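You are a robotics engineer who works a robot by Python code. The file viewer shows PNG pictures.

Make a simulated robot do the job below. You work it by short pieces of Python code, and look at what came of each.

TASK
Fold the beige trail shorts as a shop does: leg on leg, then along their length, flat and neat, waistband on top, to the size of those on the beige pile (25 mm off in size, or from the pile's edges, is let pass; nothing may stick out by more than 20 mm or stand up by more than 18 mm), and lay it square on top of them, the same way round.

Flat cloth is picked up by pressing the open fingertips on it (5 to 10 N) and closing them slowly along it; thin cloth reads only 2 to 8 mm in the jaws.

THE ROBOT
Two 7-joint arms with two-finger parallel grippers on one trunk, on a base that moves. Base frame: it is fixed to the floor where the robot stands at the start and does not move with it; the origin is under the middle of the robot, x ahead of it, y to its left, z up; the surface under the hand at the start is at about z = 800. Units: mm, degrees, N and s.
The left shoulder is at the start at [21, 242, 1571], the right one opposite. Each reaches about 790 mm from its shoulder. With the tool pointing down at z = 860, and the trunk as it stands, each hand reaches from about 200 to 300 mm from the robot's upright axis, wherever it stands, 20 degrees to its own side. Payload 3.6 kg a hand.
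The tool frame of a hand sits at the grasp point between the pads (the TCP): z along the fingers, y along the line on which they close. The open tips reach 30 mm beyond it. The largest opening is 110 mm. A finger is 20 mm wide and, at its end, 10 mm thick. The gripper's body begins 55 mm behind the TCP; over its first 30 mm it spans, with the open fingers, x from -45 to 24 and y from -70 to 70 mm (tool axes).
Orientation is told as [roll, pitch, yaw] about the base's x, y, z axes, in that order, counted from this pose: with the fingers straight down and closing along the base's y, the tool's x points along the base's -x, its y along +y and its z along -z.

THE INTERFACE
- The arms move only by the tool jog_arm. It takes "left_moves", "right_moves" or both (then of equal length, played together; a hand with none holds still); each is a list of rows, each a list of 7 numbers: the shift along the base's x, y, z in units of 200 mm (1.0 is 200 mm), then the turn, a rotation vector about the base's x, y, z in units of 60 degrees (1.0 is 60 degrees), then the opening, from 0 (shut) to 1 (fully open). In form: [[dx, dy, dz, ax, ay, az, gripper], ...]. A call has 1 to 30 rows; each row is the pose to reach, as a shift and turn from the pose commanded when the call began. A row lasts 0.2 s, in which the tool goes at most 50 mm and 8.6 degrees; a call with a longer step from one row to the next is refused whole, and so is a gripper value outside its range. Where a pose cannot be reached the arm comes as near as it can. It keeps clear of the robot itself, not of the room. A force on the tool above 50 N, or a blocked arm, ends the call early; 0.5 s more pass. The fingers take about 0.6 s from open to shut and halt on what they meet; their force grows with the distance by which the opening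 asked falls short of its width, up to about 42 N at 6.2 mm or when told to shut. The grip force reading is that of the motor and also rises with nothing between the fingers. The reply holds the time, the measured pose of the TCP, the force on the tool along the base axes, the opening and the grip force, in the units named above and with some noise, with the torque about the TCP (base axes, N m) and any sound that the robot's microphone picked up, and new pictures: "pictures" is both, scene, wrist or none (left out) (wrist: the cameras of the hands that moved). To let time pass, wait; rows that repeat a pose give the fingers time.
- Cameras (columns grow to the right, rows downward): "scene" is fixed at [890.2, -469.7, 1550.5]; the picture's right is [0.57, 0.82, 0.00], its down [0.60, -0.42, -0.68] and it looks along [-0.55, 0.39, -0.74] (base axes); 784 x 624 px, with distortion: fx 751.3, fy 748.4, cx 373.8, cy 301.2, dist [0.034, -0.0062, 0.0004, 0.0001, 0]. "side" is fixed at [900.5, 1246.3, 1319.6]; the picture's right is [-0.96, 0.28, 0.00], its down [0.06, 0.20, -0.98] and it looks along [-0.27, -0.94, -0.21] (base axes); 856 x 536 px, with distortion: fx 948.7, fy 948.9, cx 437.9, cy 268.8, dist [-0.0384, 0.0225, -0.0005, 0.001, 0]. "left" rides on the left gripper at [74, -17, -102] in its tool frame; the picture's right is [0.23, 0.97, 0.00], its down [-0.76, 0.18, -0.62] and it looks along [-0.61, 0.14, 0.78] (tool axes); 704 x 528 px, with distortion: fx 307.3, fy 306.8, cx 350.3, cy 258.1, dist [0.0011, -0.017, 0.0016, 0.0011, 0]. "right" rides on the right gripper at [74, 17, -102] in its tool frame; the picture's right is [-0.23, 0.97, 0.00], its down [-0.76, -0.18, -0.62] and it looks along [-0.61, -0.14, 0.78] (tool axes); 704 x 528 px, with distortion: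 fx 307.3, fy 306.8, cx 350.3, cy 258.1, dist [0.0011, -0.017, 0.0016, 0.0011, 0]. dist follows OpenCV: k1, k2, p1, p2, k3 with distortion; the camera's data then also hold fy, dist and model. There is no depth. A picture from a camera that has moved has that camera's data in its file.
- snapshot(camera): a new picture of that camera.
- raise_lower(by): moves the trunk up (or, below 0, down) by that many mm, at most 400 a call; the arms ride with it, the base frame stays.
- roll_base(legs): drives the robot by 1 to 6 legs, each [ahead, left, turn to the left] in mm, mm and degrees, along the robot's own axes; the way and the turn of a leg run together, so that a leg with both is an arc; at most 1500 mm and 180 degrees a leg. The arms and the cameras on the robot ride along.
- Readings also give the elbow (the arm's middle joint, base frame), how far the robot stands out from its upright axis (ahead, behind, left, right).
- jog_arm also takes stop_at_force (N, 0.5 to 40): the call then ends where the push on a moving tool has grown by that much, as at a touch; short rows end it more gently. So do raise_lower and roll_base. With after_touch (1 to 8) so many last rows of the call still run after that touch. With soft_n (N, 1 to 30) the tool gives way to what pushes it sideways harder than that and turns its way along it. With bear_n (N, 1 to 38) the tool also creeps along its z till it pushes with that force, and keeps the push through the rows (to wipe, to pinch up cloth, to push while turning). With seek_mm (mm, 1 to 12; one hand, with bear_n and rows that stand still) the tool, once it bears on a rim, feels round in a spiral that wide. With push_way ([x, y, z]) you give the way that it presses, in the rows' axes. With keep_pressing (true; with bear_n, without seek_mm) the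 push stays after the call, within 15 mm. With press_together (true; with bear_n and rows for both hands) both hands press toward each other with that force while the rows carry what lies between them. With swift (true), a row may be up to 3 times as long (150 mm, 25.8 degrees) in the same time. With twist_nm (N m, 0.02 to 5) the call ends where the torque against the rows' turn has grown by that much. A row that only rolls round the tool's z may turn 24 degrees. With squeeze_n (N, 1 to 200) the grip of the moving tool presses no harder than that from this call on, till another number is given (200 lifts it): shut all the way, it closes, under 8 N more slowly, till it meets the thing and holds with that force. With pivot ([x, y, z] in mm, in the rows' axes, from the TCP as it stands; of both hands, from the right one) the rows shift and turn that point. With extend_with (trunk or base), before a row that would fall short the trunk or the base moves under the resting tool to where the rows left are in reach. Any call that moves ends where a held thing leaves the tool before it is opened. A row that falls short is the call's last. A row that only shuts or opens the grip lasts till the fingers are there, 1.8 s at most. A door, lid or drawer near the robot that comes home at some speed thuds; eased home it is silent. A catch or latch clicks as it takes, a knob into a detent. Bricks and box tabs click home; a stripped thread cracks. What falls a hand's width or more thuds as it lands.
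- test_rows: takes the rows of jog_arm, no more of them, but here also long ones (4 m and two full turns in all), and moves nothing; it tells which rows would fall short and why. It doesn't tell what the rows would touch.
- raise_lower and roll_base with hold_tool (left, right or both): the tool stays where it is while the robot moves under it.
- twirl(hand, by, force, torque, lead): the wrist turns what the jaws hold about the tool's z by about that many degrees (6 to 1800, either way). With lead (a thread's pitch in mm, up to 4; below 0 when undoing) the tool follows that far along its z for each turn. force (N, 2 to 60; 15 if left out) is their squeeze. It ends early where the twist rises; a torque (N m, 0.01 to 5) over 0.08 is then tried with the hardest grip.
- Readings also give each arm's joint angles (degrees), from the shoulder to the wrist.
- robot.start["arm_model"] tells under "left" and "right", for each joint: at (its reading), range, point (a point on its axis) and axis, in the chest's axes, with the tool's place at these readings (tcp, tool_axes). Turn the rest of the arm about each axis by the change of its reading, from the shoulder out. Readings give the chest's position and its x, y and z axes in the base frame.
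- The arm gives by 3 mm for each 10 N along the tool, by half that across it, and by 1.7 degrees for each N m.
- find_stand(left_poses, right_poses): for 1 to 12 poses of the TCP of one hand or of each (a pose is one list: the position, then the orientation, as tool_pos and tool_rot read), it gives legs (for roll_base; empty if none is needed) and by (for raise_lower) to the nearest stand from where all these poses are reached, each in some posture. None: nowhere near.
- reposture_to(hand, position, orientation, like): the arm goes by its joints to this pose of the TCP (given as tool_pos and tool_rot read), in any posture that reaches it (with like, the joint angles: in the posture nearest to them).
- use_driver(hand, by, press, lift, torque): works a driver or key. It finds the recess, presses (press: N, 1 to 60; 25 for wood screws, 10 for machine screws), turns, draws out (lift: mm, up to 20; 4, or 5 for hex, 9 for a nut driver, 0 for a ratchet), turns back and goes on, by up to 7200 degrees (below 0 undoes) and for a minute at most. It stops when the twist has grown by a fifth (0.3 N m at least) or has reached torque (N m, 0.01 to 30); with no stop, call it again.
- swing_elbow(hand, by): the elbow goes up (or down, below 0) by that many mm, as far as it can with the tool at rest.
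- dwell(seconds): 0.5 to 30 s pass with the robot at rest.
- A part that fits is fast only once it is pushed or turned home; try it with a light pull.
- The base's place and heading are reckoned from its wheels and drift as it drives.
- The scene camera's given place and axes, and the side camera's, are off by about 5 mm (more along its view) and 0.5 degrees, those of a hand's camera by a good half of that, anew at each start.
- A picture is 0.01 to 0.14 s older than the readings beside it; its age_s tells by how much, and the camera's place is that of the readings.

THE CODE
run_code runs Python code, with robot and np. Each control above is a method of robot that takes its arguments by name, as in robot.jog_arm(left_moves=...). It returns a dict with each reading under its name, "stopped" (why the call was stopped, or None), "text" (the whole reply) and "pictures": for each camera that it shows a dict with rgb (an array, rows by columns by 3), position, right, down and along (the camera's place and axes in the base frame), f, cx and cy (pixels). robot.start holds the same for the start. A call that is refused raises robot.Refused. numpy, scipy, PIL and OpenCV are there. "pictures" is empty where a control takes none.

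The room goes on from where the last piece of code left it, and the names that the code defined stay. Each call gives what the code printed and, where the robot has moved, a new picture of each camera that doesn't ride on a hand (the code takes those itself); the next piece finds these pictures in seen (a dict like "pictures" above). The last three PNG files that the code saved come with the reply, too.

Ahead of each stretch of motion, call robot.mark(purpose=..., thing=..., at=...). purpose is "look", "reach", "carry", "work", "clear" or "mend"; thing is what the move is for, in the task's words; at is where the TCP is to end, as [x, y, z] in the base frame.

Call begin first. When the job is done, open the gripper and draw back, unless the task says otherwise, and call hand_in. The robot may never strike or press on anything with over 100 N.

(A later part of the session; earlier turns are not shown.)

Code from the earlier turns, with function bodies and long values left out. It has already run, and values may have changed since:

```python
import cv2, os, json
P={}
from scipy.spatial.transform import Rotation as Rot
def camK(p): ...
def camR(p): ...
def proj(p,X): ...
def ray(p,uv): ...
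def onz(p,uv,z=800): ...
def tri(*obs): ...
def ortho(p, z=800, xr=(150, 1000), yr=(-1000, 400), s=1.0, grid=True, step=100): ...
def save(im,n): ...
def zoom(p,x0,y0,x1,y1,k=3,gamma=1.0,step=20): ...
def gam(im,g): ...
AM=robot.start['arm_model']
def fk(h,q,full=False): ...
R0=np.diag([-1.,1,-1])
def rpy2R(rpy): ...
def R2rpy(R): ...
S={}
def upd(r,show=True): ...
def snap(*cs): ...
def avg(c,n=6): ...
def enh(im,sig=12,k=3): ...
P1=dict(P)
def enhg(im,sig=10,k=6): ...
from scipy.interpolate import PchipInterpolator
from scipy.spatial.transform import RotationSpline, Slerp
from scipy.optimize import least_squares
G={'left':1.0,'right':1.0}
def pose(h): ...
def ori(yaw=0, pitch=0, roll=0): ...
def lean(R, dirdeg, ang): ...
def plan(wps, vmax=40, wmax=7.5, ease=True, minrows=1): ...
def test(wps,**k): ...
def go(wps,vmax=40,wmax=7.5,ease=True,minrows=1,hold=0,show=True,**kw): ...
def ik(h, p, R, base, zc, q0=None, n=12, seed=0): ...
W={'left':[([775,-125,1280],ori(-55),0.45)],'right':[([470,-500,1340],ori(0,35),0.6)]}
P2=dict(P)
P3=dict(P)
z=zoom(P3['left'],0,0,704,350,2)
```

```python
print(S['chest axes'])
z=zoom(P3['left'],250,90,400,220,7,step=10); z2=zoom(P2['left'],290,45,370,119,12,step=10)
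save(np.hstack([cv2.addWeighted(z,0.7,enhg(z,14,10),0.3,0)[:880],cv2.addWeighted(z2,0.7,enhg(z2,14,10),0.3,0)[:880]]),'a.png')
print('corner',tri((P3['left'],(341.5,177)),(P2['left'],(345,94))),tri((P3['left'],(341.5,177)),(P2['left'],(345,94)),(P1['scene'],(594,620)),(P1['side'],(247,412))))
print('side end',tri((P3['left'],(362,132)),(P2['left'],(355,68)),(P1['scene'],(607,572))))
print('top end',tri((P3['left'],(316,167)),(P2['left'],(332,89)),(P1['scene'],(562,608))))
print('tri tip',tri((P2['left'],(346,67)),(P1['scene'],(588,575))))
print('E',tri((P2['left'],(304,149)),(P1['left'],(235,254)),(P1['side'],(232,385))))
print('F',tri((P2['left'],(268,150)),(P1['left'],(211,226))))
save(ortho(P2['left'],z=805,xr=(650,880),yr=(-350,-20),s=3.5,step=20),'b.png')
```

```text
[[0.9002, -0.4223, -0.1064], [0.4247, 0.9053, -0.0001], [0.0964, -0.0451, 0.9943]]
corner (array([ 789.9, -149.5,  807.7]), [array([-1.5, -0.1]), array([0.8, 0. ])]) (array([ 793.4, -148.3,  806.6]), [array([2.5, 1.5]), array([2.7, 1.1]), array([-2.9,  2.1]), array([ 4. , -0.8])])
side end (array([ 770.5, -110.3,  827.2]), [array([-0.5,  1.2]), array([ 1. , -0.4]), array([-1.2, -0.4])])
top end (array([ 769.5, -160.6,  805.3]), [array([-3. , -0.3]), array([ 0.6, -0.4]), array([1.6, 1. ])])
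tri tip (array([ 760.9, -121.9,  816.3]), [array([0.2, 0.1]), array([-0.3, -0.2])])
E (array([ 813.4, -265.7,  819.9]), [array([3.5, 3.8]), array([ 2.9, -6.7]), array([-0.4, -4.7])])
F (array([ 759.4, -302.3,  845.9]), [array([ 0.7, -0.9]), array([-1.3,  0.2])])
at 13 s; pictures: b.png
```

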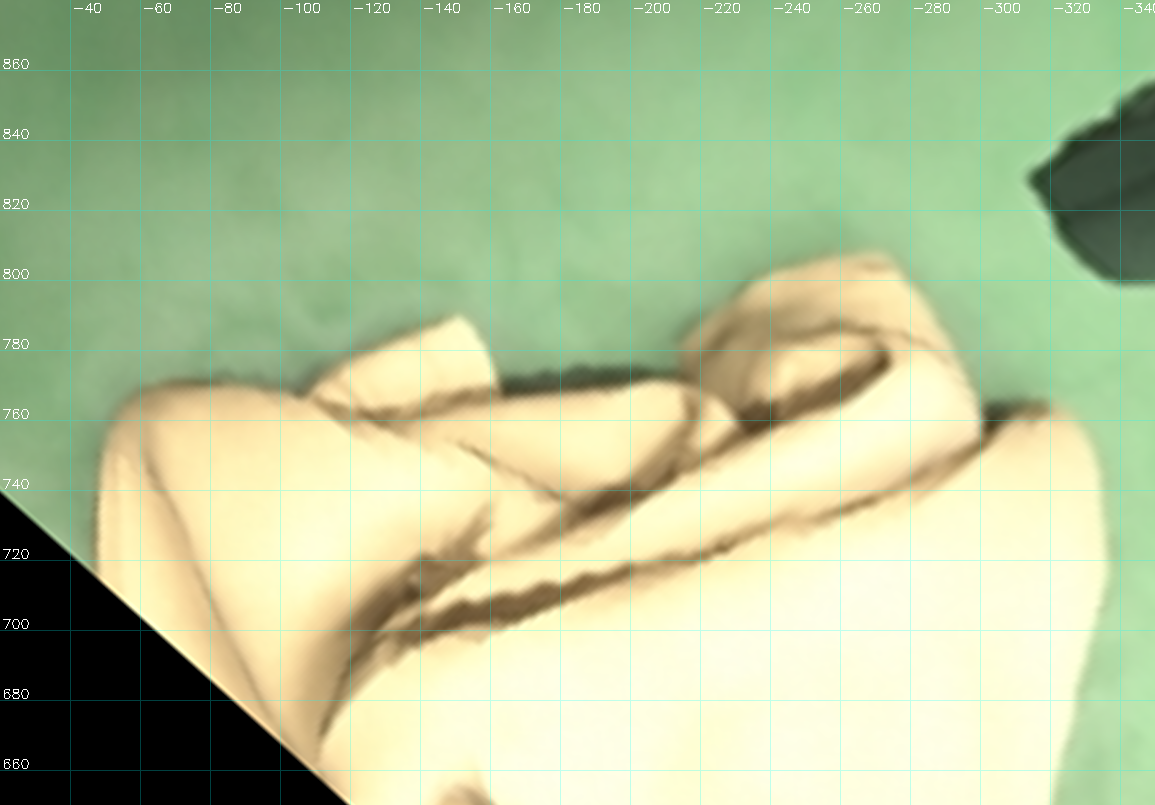

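View /workdir/runs/start0/a.png

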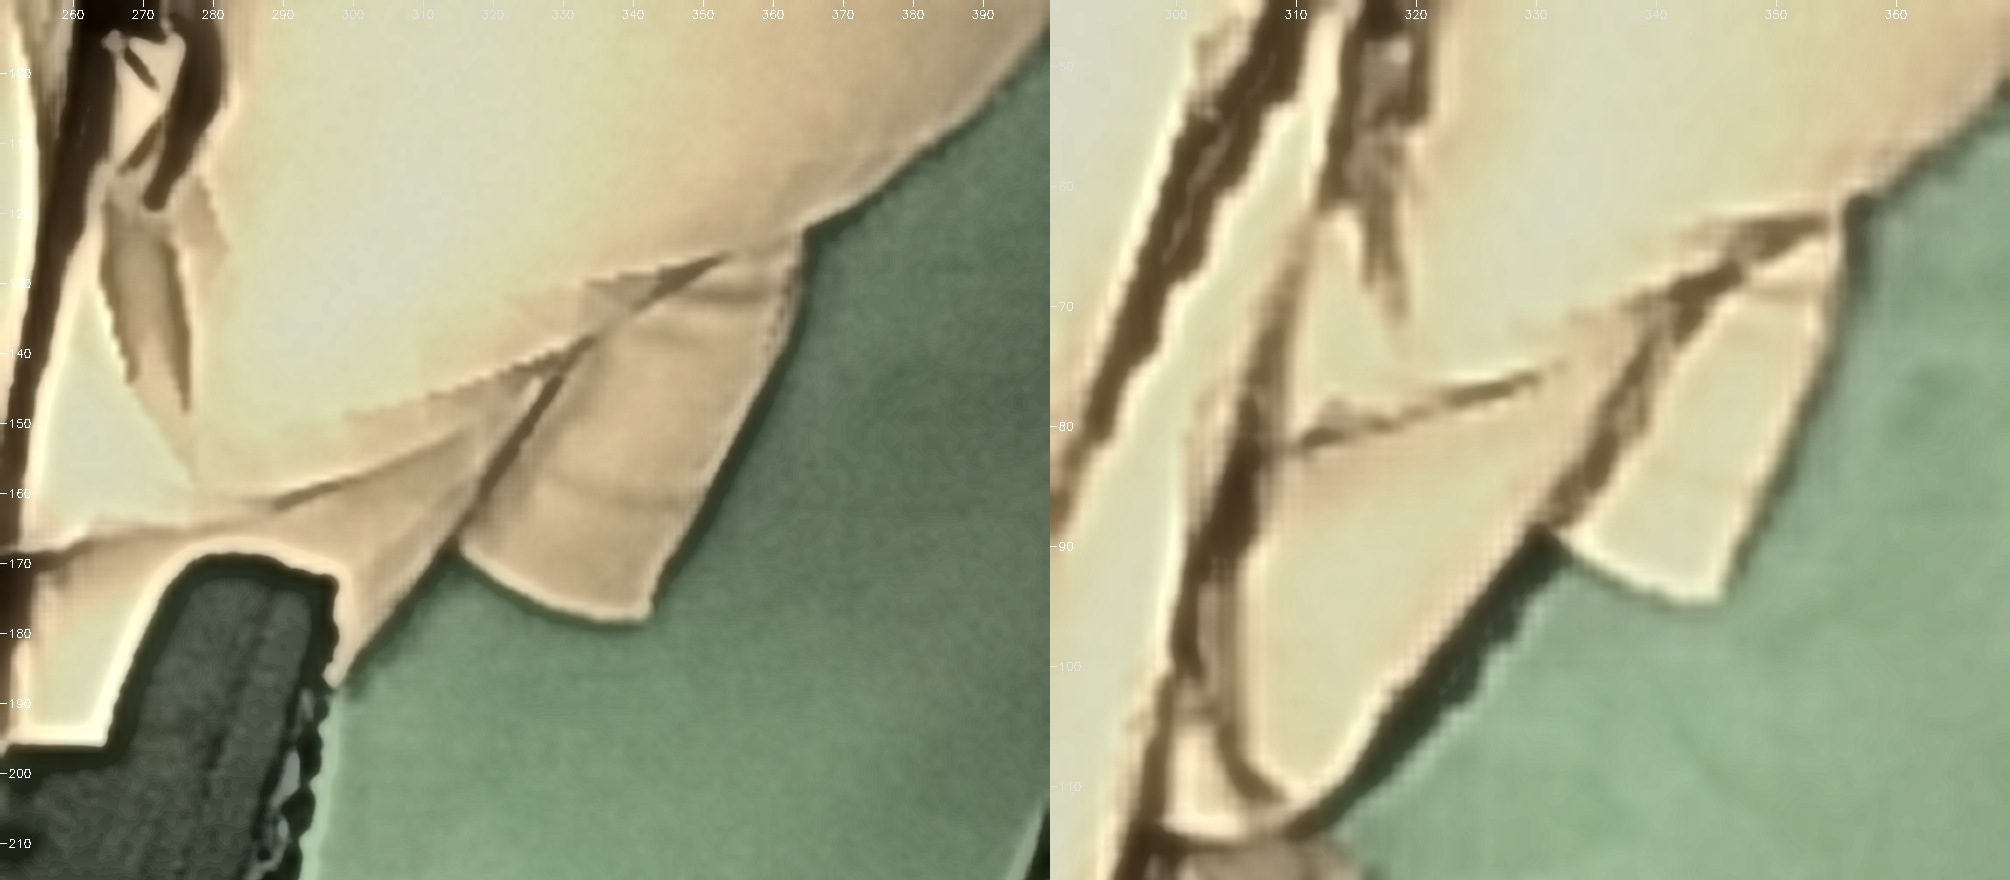

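```python
robot.mark(purpose='reach',thing='beige trail shorts',at=[784,-136,822])
W={'left':[([801,-129,890],ori(-65),0.42),([800,-129,846],ori(-65),0.42)]}
r=go(W,vmax=30)
avg('left',3)
z=zoom(P['left'],200,80,520,320,4); save(z,'a.png')
save(zoom(robot.snapshot(camera='side')['pictures']['side'],200,330,330,450,7),'b.png')
```

```text
stopped None t 14.5
left [799.8, -129.8, 845.0] [0.0, -0.4, -64.8] F [0.0, 0.2, 0.1] w 45.9 g 0.1 q [57.3, 35.7, -60.0, 71.0, 90.9, -101.3, 20.2]
right [470.7, -500.5, 1004.7] [0.0, -34.7, -0.1] F [1.3, -0.5, 0.3] w 64.8 g 0.1 q [14.0, 5.8, -4.9, 141.5, 136.2, 150.9, 111.5]
base [190.8, -160.0, -24.9] chest [223.6, -177.7, 1236.7]
at 14 s; pictures: scene, side, a.png, b.png
```

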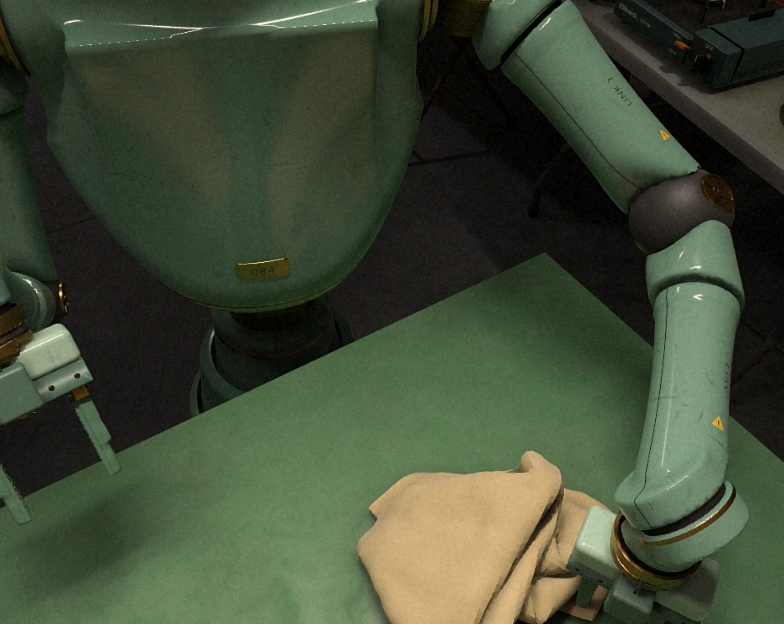

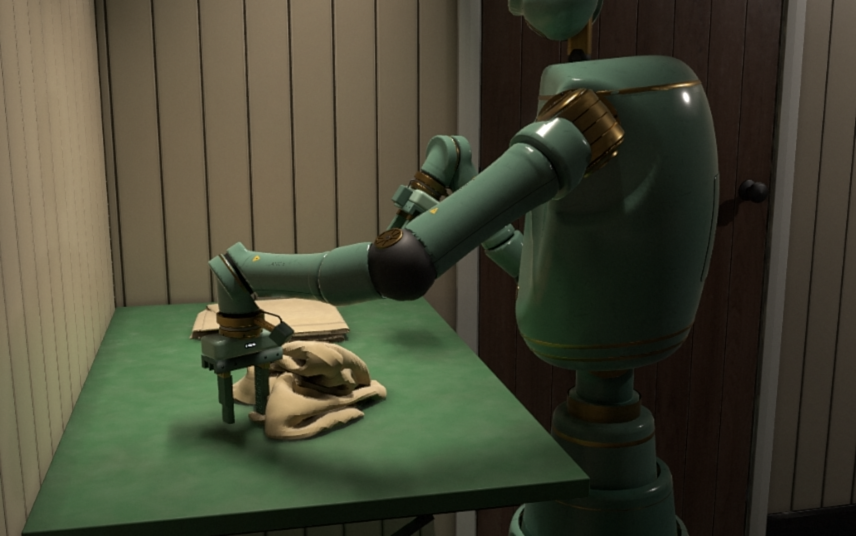

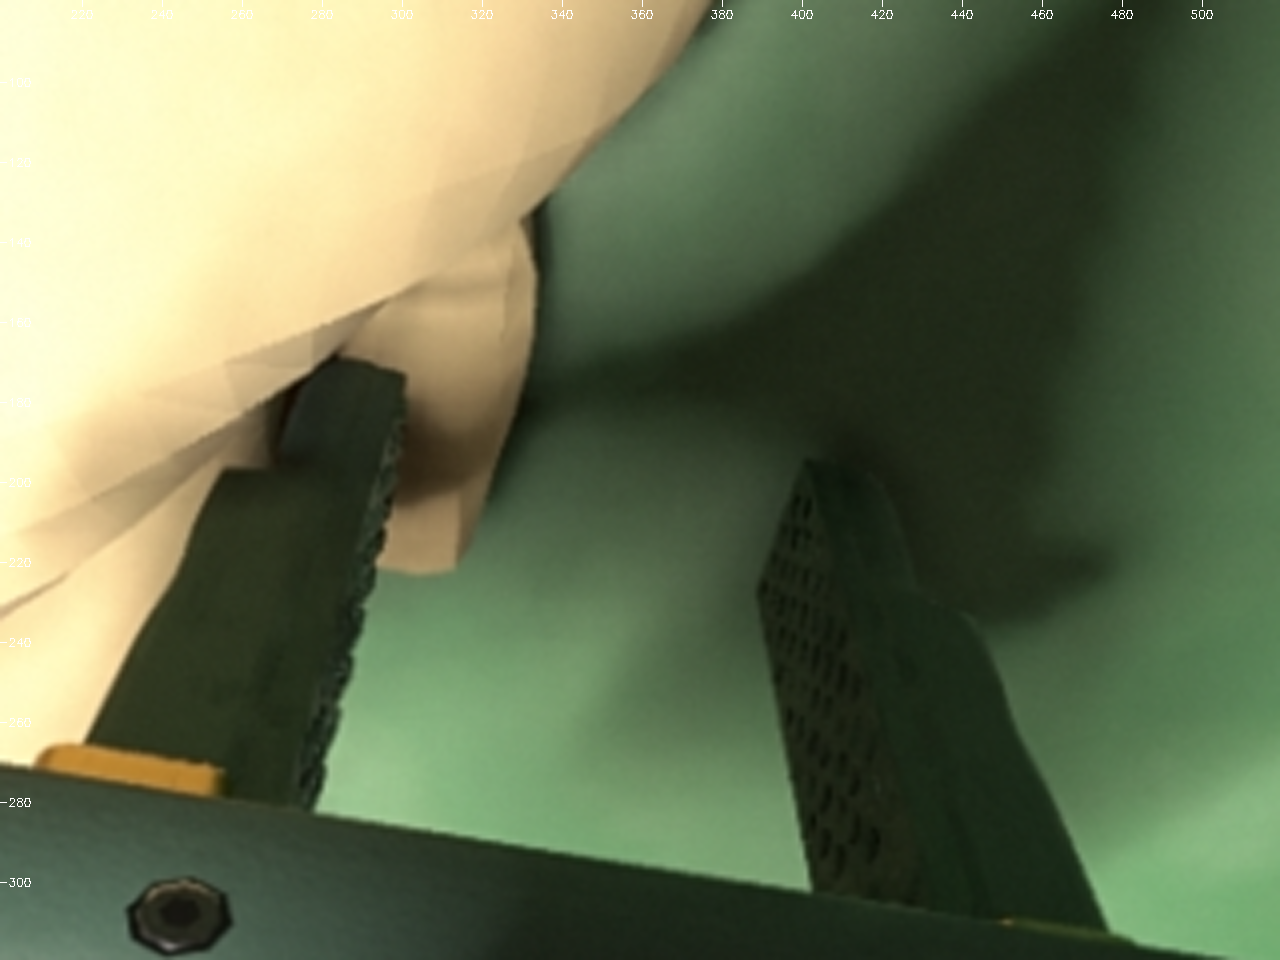

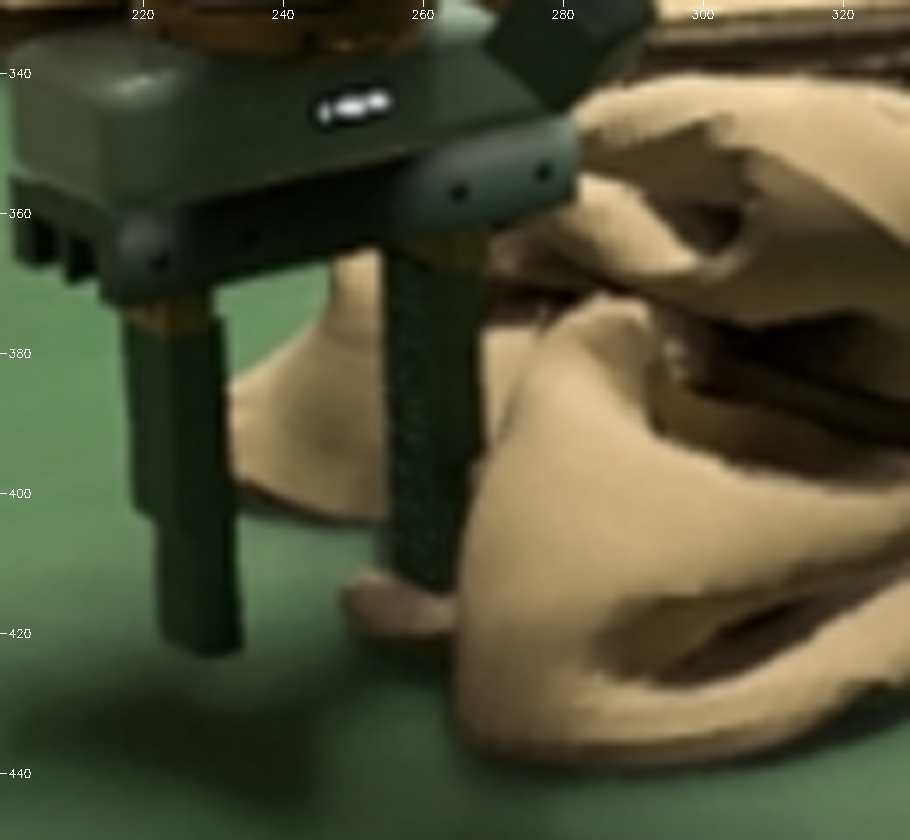

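```python
r=go({'left':[([789,-135,843],ori(-65),0.42),([786,-136.5,830],None,None),([786,-136.5,812],None,None)]},vmax=5,ease=False,stop_at_force=4)
print(r['text'][:300])
avg('left',2); save(zoom(P['left'],200,80,520,320,3),'a.png')
```

```text
stopped stopped in row 6 (left hand): the force on the tool changed by as much as was asked; the commanded pose now lies on the row's line, as far along as the tool got t 16.3
left [786.5, -136.2, 836.5] [0.2, 0.3, -65.3] F [0.9, -0.1, 1.6] w 45.9 g 0.1 q [56.2, 35.3, -60.9, 72.9, 90.0, -101.3, 22.2]
right [470.4, -500.5, 1004.6] [0.0, -34.7, -0.2] F [1.1, -0.4, 0.2] w 64.8 g 0.1 q [14.0, 5.8, -4.9, 141.5, 136.2, 150.8, 111.5]
base [190.8, -160.1, -24.9] chest [223.3, -177.7, 1236.7]
time: 16.3
left_tool_pos: [786.5, -136.2, 836.5]
left_tool_rot: [0.2, 0.3, -65.3]
left_wrist_force: [0.9, -0.1, 1.6]
left_torque: [-0.01, 0.02, 0.0]
left_width: 45.9
left_grip_force: 0.1
left_joint angles: [56.2, 35.3, -60.9, 72.9, 90.0, -101.3, 22.2]
left_elbow: [607.0, 85.0, 1073.0]
right_tool_pos
at 16 s; pictures: scene, side, a.png
```

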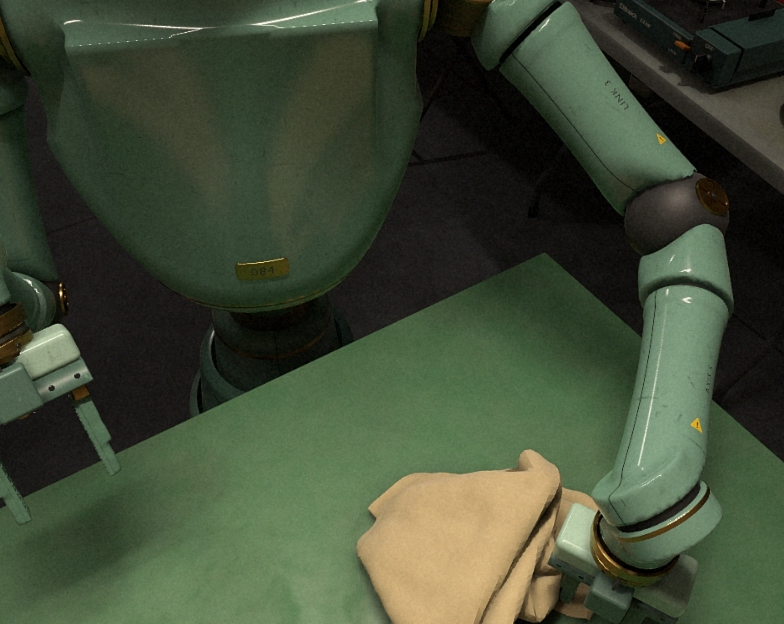

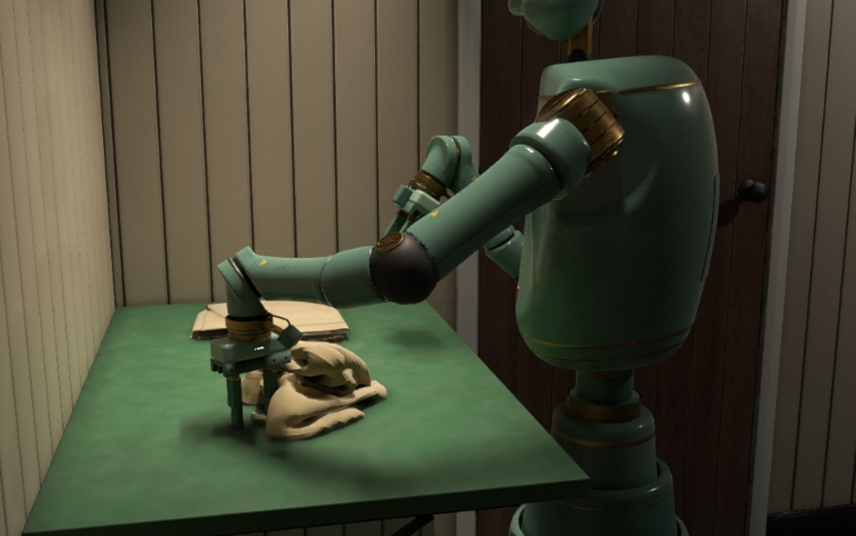

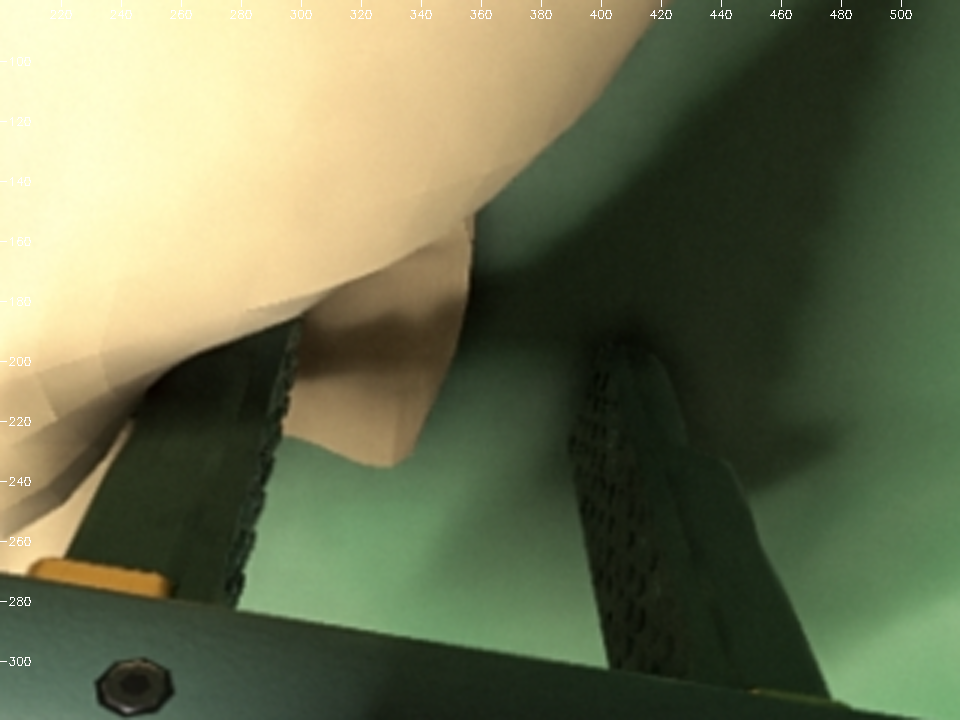

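```python
def pinch(hs,n=8,bear=6,shift=None,show=True):
    args={}
    for h in hs:
        g0=G[h]; sh=np.zeros(3) if shift is None or h not in shift else np.array(shift[h],float)/200
        rows=[[0,0,0,0,0,0,g0]]*2+[list(sh*(i+1)/n)+[0,0,0,g0*(1-(i+1)/n)] for i in range(n)]
        rows+= [rows[-1]]*2
        args[h+'_moves']=rows; G[h]=0.0
    return upd(robot.jog_arm(**args,bear_n=bear,pictures='none'),show)
robot.mark(purpose='reach',thing='beige trail shorts',at=[786,-136,833])
r=pinch(['left'])
avg('left',2); save(zoom(P['left'],200,80,520,320,3),'a.png')
```

```text
stopped None t 29.0
left [785.8, -136.8, 835.5] [0.2, 0.3, -65.0] F [0.5, -0.3, 6.1] w 4.8 g 7.1 q [56.1, 35.1, -60.9, 72.8, 89.8, -101.2, 22.5]
right [470.3, -500.6, 1004.6] [0.0, -34.7, -0.1] F [1.2, -0.5, 0.3] w 64.8 g 0.0 q [14.0, 5.8, -4.8, 141.5, 136.2, 150.8, 111.5]
base [190.8, -160.0, -24.9] chest [223.1, -177.8, 1236.7]
at 29 s; pictures: scene, side, a.png
```

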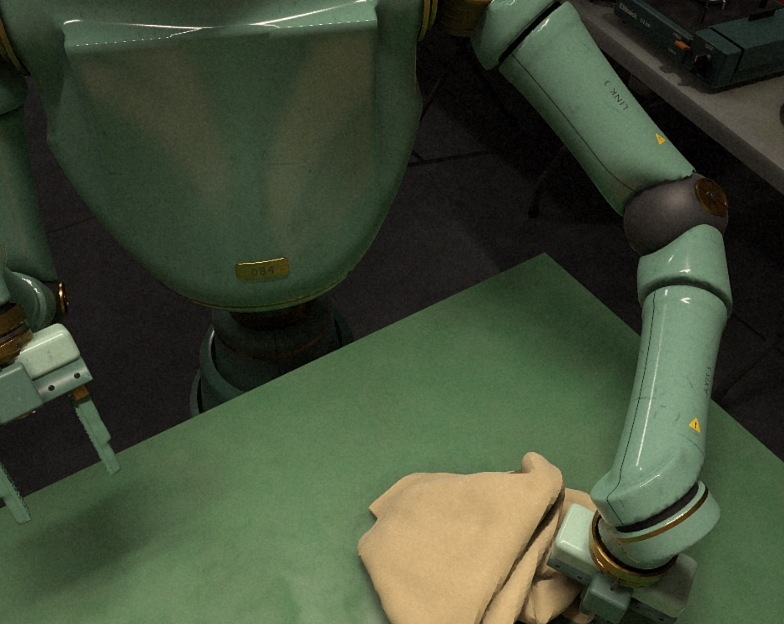

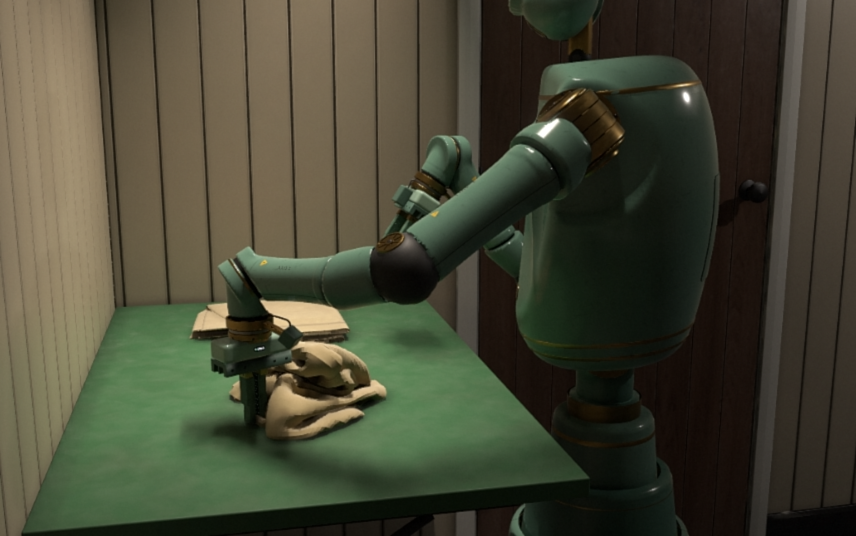

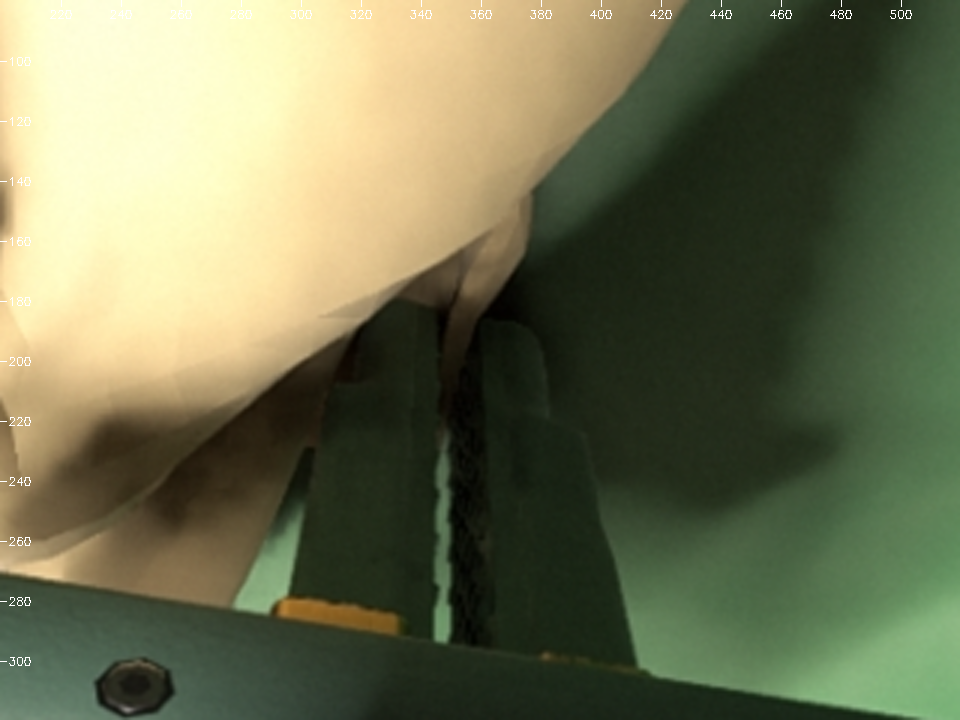

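```python
robot.mark(purpose='work',thing='beige trail shorts',at=[670,-90,1490])
W={'left':[([800,-130,900],ori(-65),0),([770,-120,1100],ori(-62,25),0),([670,-90,1490],ori(-55,75),0)]}
test(W)
r=go(W,vmax=35,hold=3)
avg('right',3); avg('left',3)
save(cv2.resize(P['right']['rgb'][:350],None,fx=2,fy=2),'a.png'); save(cv2.resize(P['left']['rgb'][:350],None,fx=2,fy=2),'b.png')
```

```text
21 rows: every row is in reach
stopped None t 34.3
left [670.3, -89.7, 1487.1] [1.1, -75.0, -56.3] F [1.2, -1.6, -2.8] w 3.0 g 41.9 q [105.4, 60.3, -28.4, 114.3, 121.0, -101.7, 59.7]
right [470.8, -500.4, 1004.5] [0.0, -34.7, -0.2] F [1.5, -0.5, 0.2] w 64.8 g 0.1 q [13.9, 5.7, -4.8, 141.4, 136.2, 150.7, 111.4]
base [190.8, -160.0, -24.9] chest [223.6, -177.7, 1237.0]
at 35 s; pictures: scene, side, a.png, b.png
```

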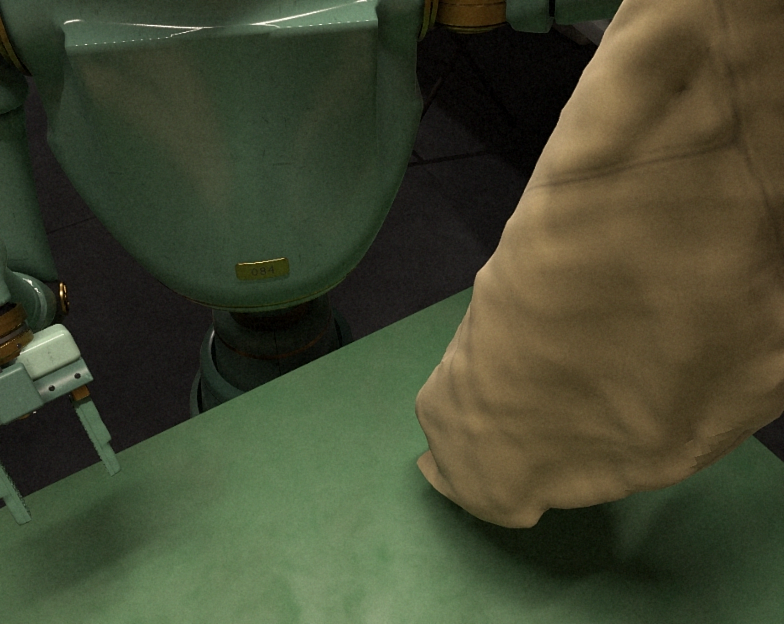

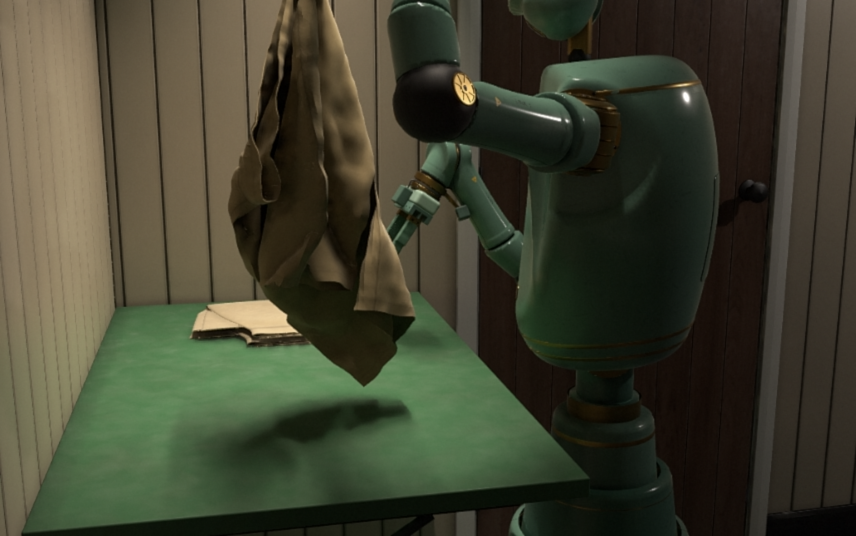

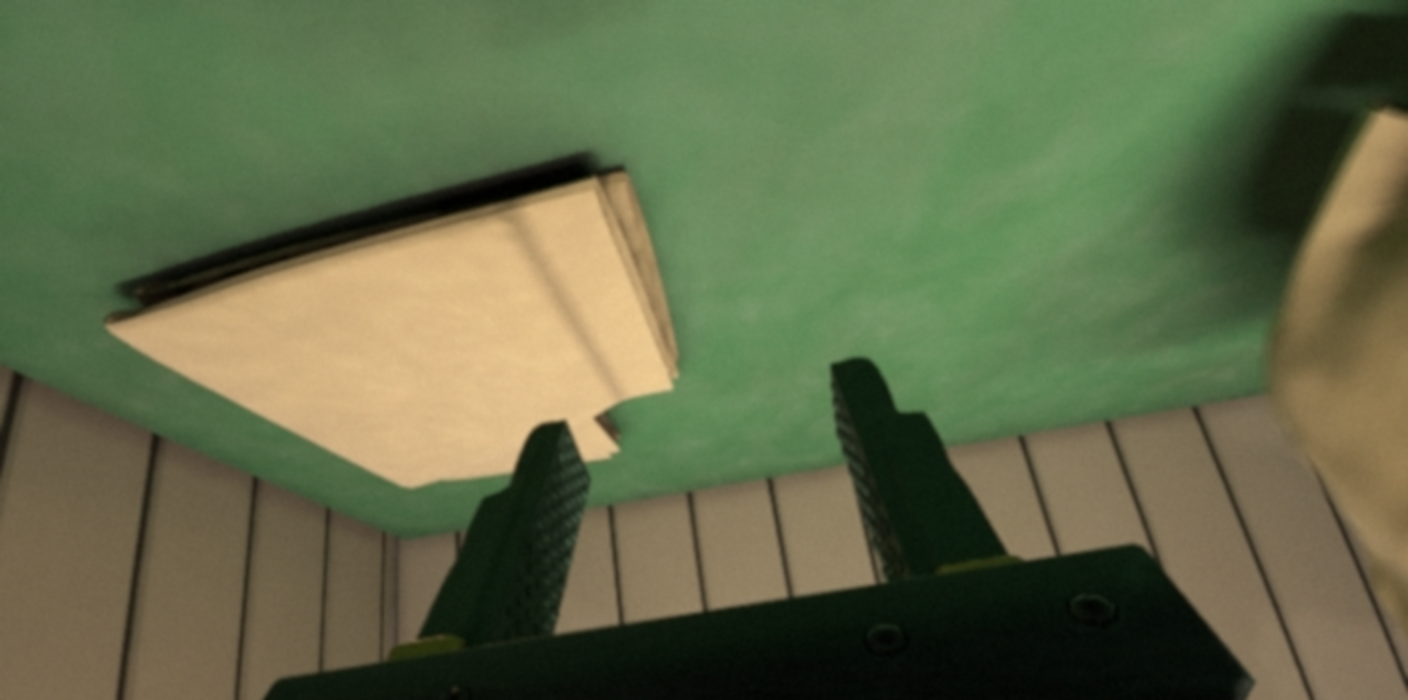

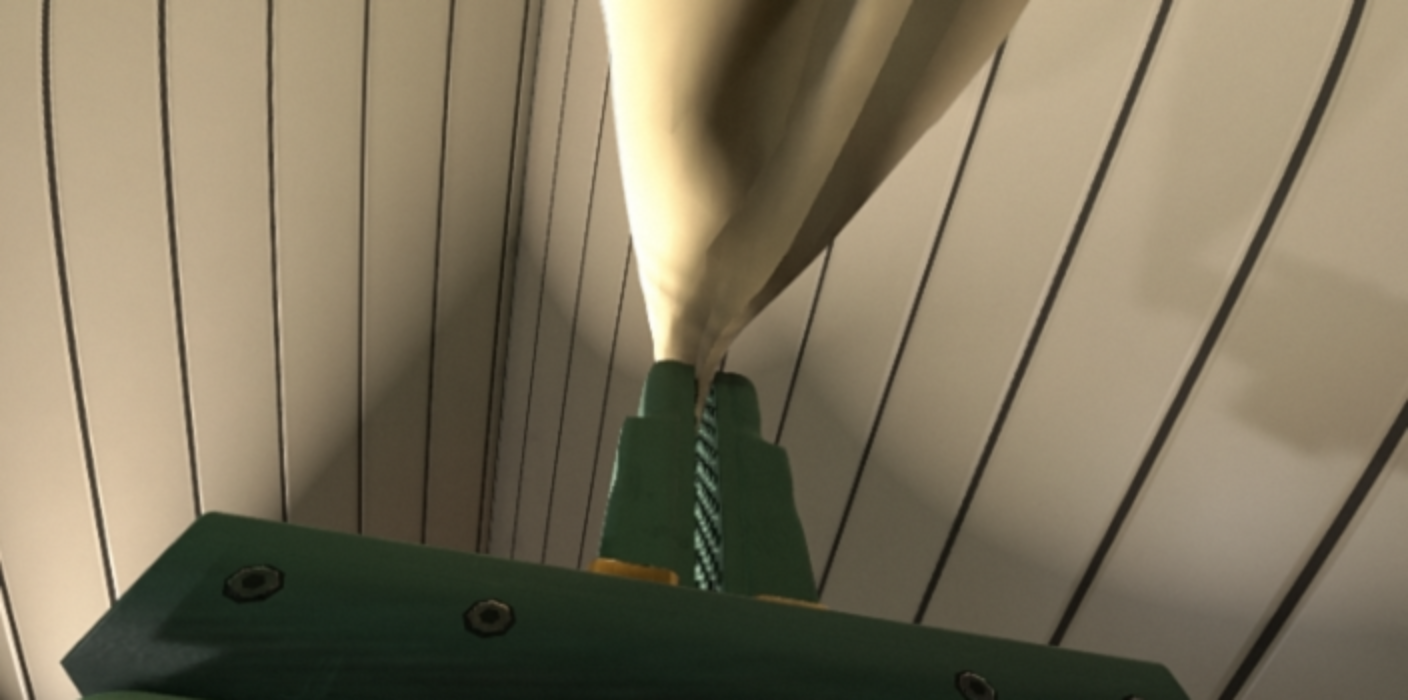

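```python
avg('side',10); avg('scene',10); avg('right',6); P4=dict(P)
z=zoom(P['side'],200,0,440,400,3.2,gamma=0.55)
z2=zoom(P['side'],215,90,335,290,6.4,gamma=0.55,step=10)
save(np.hstack([cv2.addWeighted(z,0.7,enhg(z,12,5),0.3,0),cv2.addWeighted(z2,0.7,enhg(z2,16,5),0.3,0)]),'a.png')
z=zoom(P['scene'],400,0,784,540,2.2,gamma=0.6); save(cv2.addWeighted(z,0.7,enhg(z,12,6),0.3,0),'b.png')
```

```text
at 38 s; pictures: a.png, b.png
```

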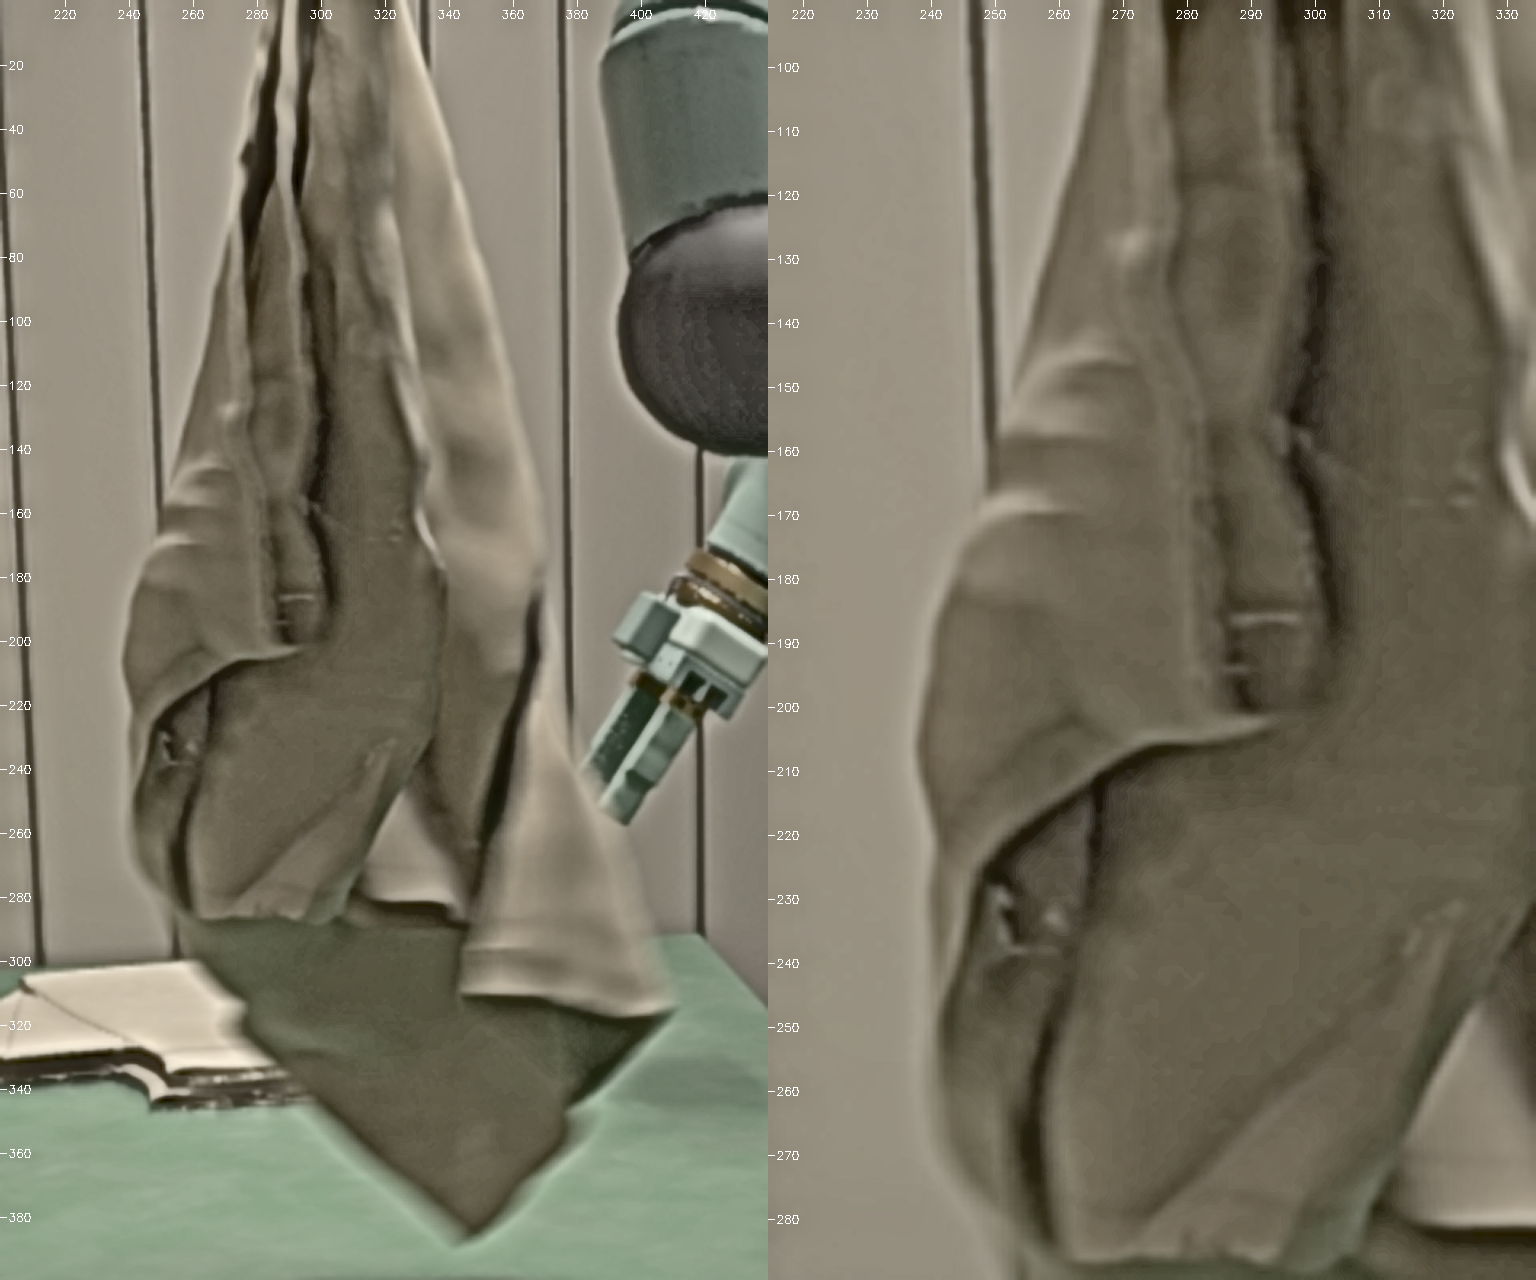

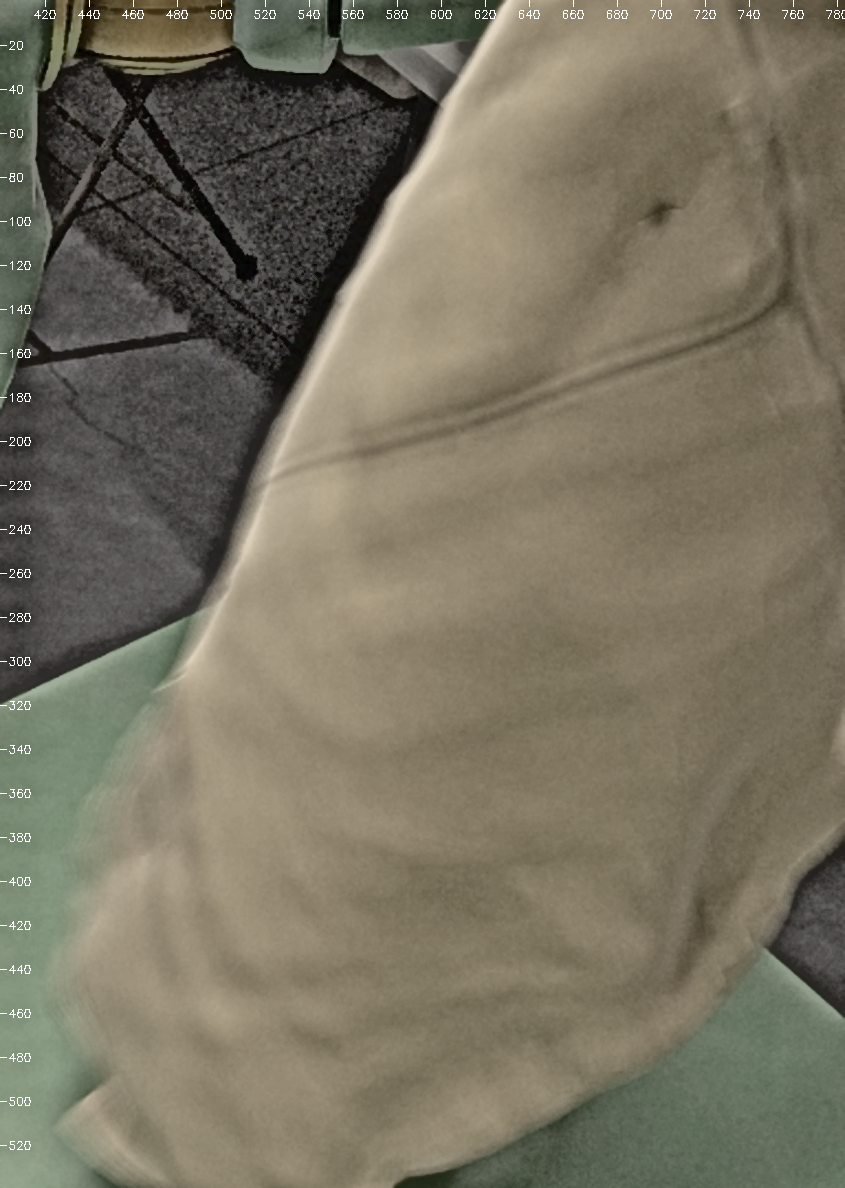

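```python
def spin(R,a): return R@Rot.from_euler('z',a,degrees=True).as_matrix()
def ik(h,p,R,q0=None,n=8,chest=None):
    c,A=(np.array(S['chest position']),np.array(S['chest axes']).T) if chest is None else chest
    pc=A.T@(np.array(p)-c); Rc=A.T@R
    rg=np.array(AM[h]['range']); rng=np.random.default_rng(0); res=[]
    q0=np.array(S[h+'_joint angles']) if q0 is None else np.array(q0)
    for i in range(n):
        s=np.clip(q0+(rng.normal(0,40,7) if i else 0),rg[:,0]+1,rg[:,1]-1)
        def f(q):
            T,B=fk(h,q); return np.r_[T-pc,300*Rot.from_matrix(B@Rc.T).as_rotvec(),0.01*(q-q0)]
        o=least_squares(f,s,bounds=(rg[:,0],rg[:,1]),max_nfev=60); e=np.linalg.norm(o.fun[:6])
        res.append((round(float(e),0),np.abs(o.x-q0).sum(),o.x))
        if e<0.5: break
    res.sort(key=lambda a:a[:2]); return res[0][0],res[0][2].round()
print(ik('left',*pose('left')))
for yaw,pt,sp in[(-60,55,180),(-70,55,200),(-70,45,200),(-80,60,200)]:
    print(yaw,pt,sp,ik('left',[660,-150,1480],spin(ori(yaw,pt),sp),q0=[105,60,-28,100,120,-110,-120]))
W={'left':[([665,-115,1485],spin(ori(-62,62),90),0),([660,-140,1482],spin(ori(-68,55),190),0)],
   'right':[([540,-490,1040],ori(35,62),0.6),([600,-440,1070],ori(75,88),0.6)]}
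test(W,wmax=7.5)
```

```text
(0.0, array([ 105.,   60.,  -28.,  114.,  121., -102.,   60.]))
-60 55 180 (0.0, array([ 120.,   46.,  -44.,  100.,  138., -121., -111.]))
-70 55 200 (0.0, array([ 114.,   44.,  -36.,   97.,  142., -124., -138.]))
-70 45 200 (0.0, array([ 122.,   42.,  -46.,   89.,  153., -134., -134.]))
-80 60 200 (0.0, array([ 107.,   43.,  -28.,   96.,  143., -121., -148.]))
36 rows: left hand would fall short: row 27, 28, 29, 30 (row 27: joint 1, 7 at its end (1 is at the shoulder); short by 2.0 mm and 43.0 degrees; another posture of the arm reaches the last pose; with extend_with the robot looks for a place from which the rows are in reach)
right hand would fall short: row 13, 14, 15, 16, 17, 18, 19, 20, 21, 22, 23, 24, 25, 26, 27, 28, 29, 30 (row 13: the arm would meet the robot's body; short by 6.0 mm and 4.0 degrees; another posture of the arm reaches the last pose; with extend_with the robot looks for a place from which the rows are in reach)
at 41 s; pictures: scene, side
```

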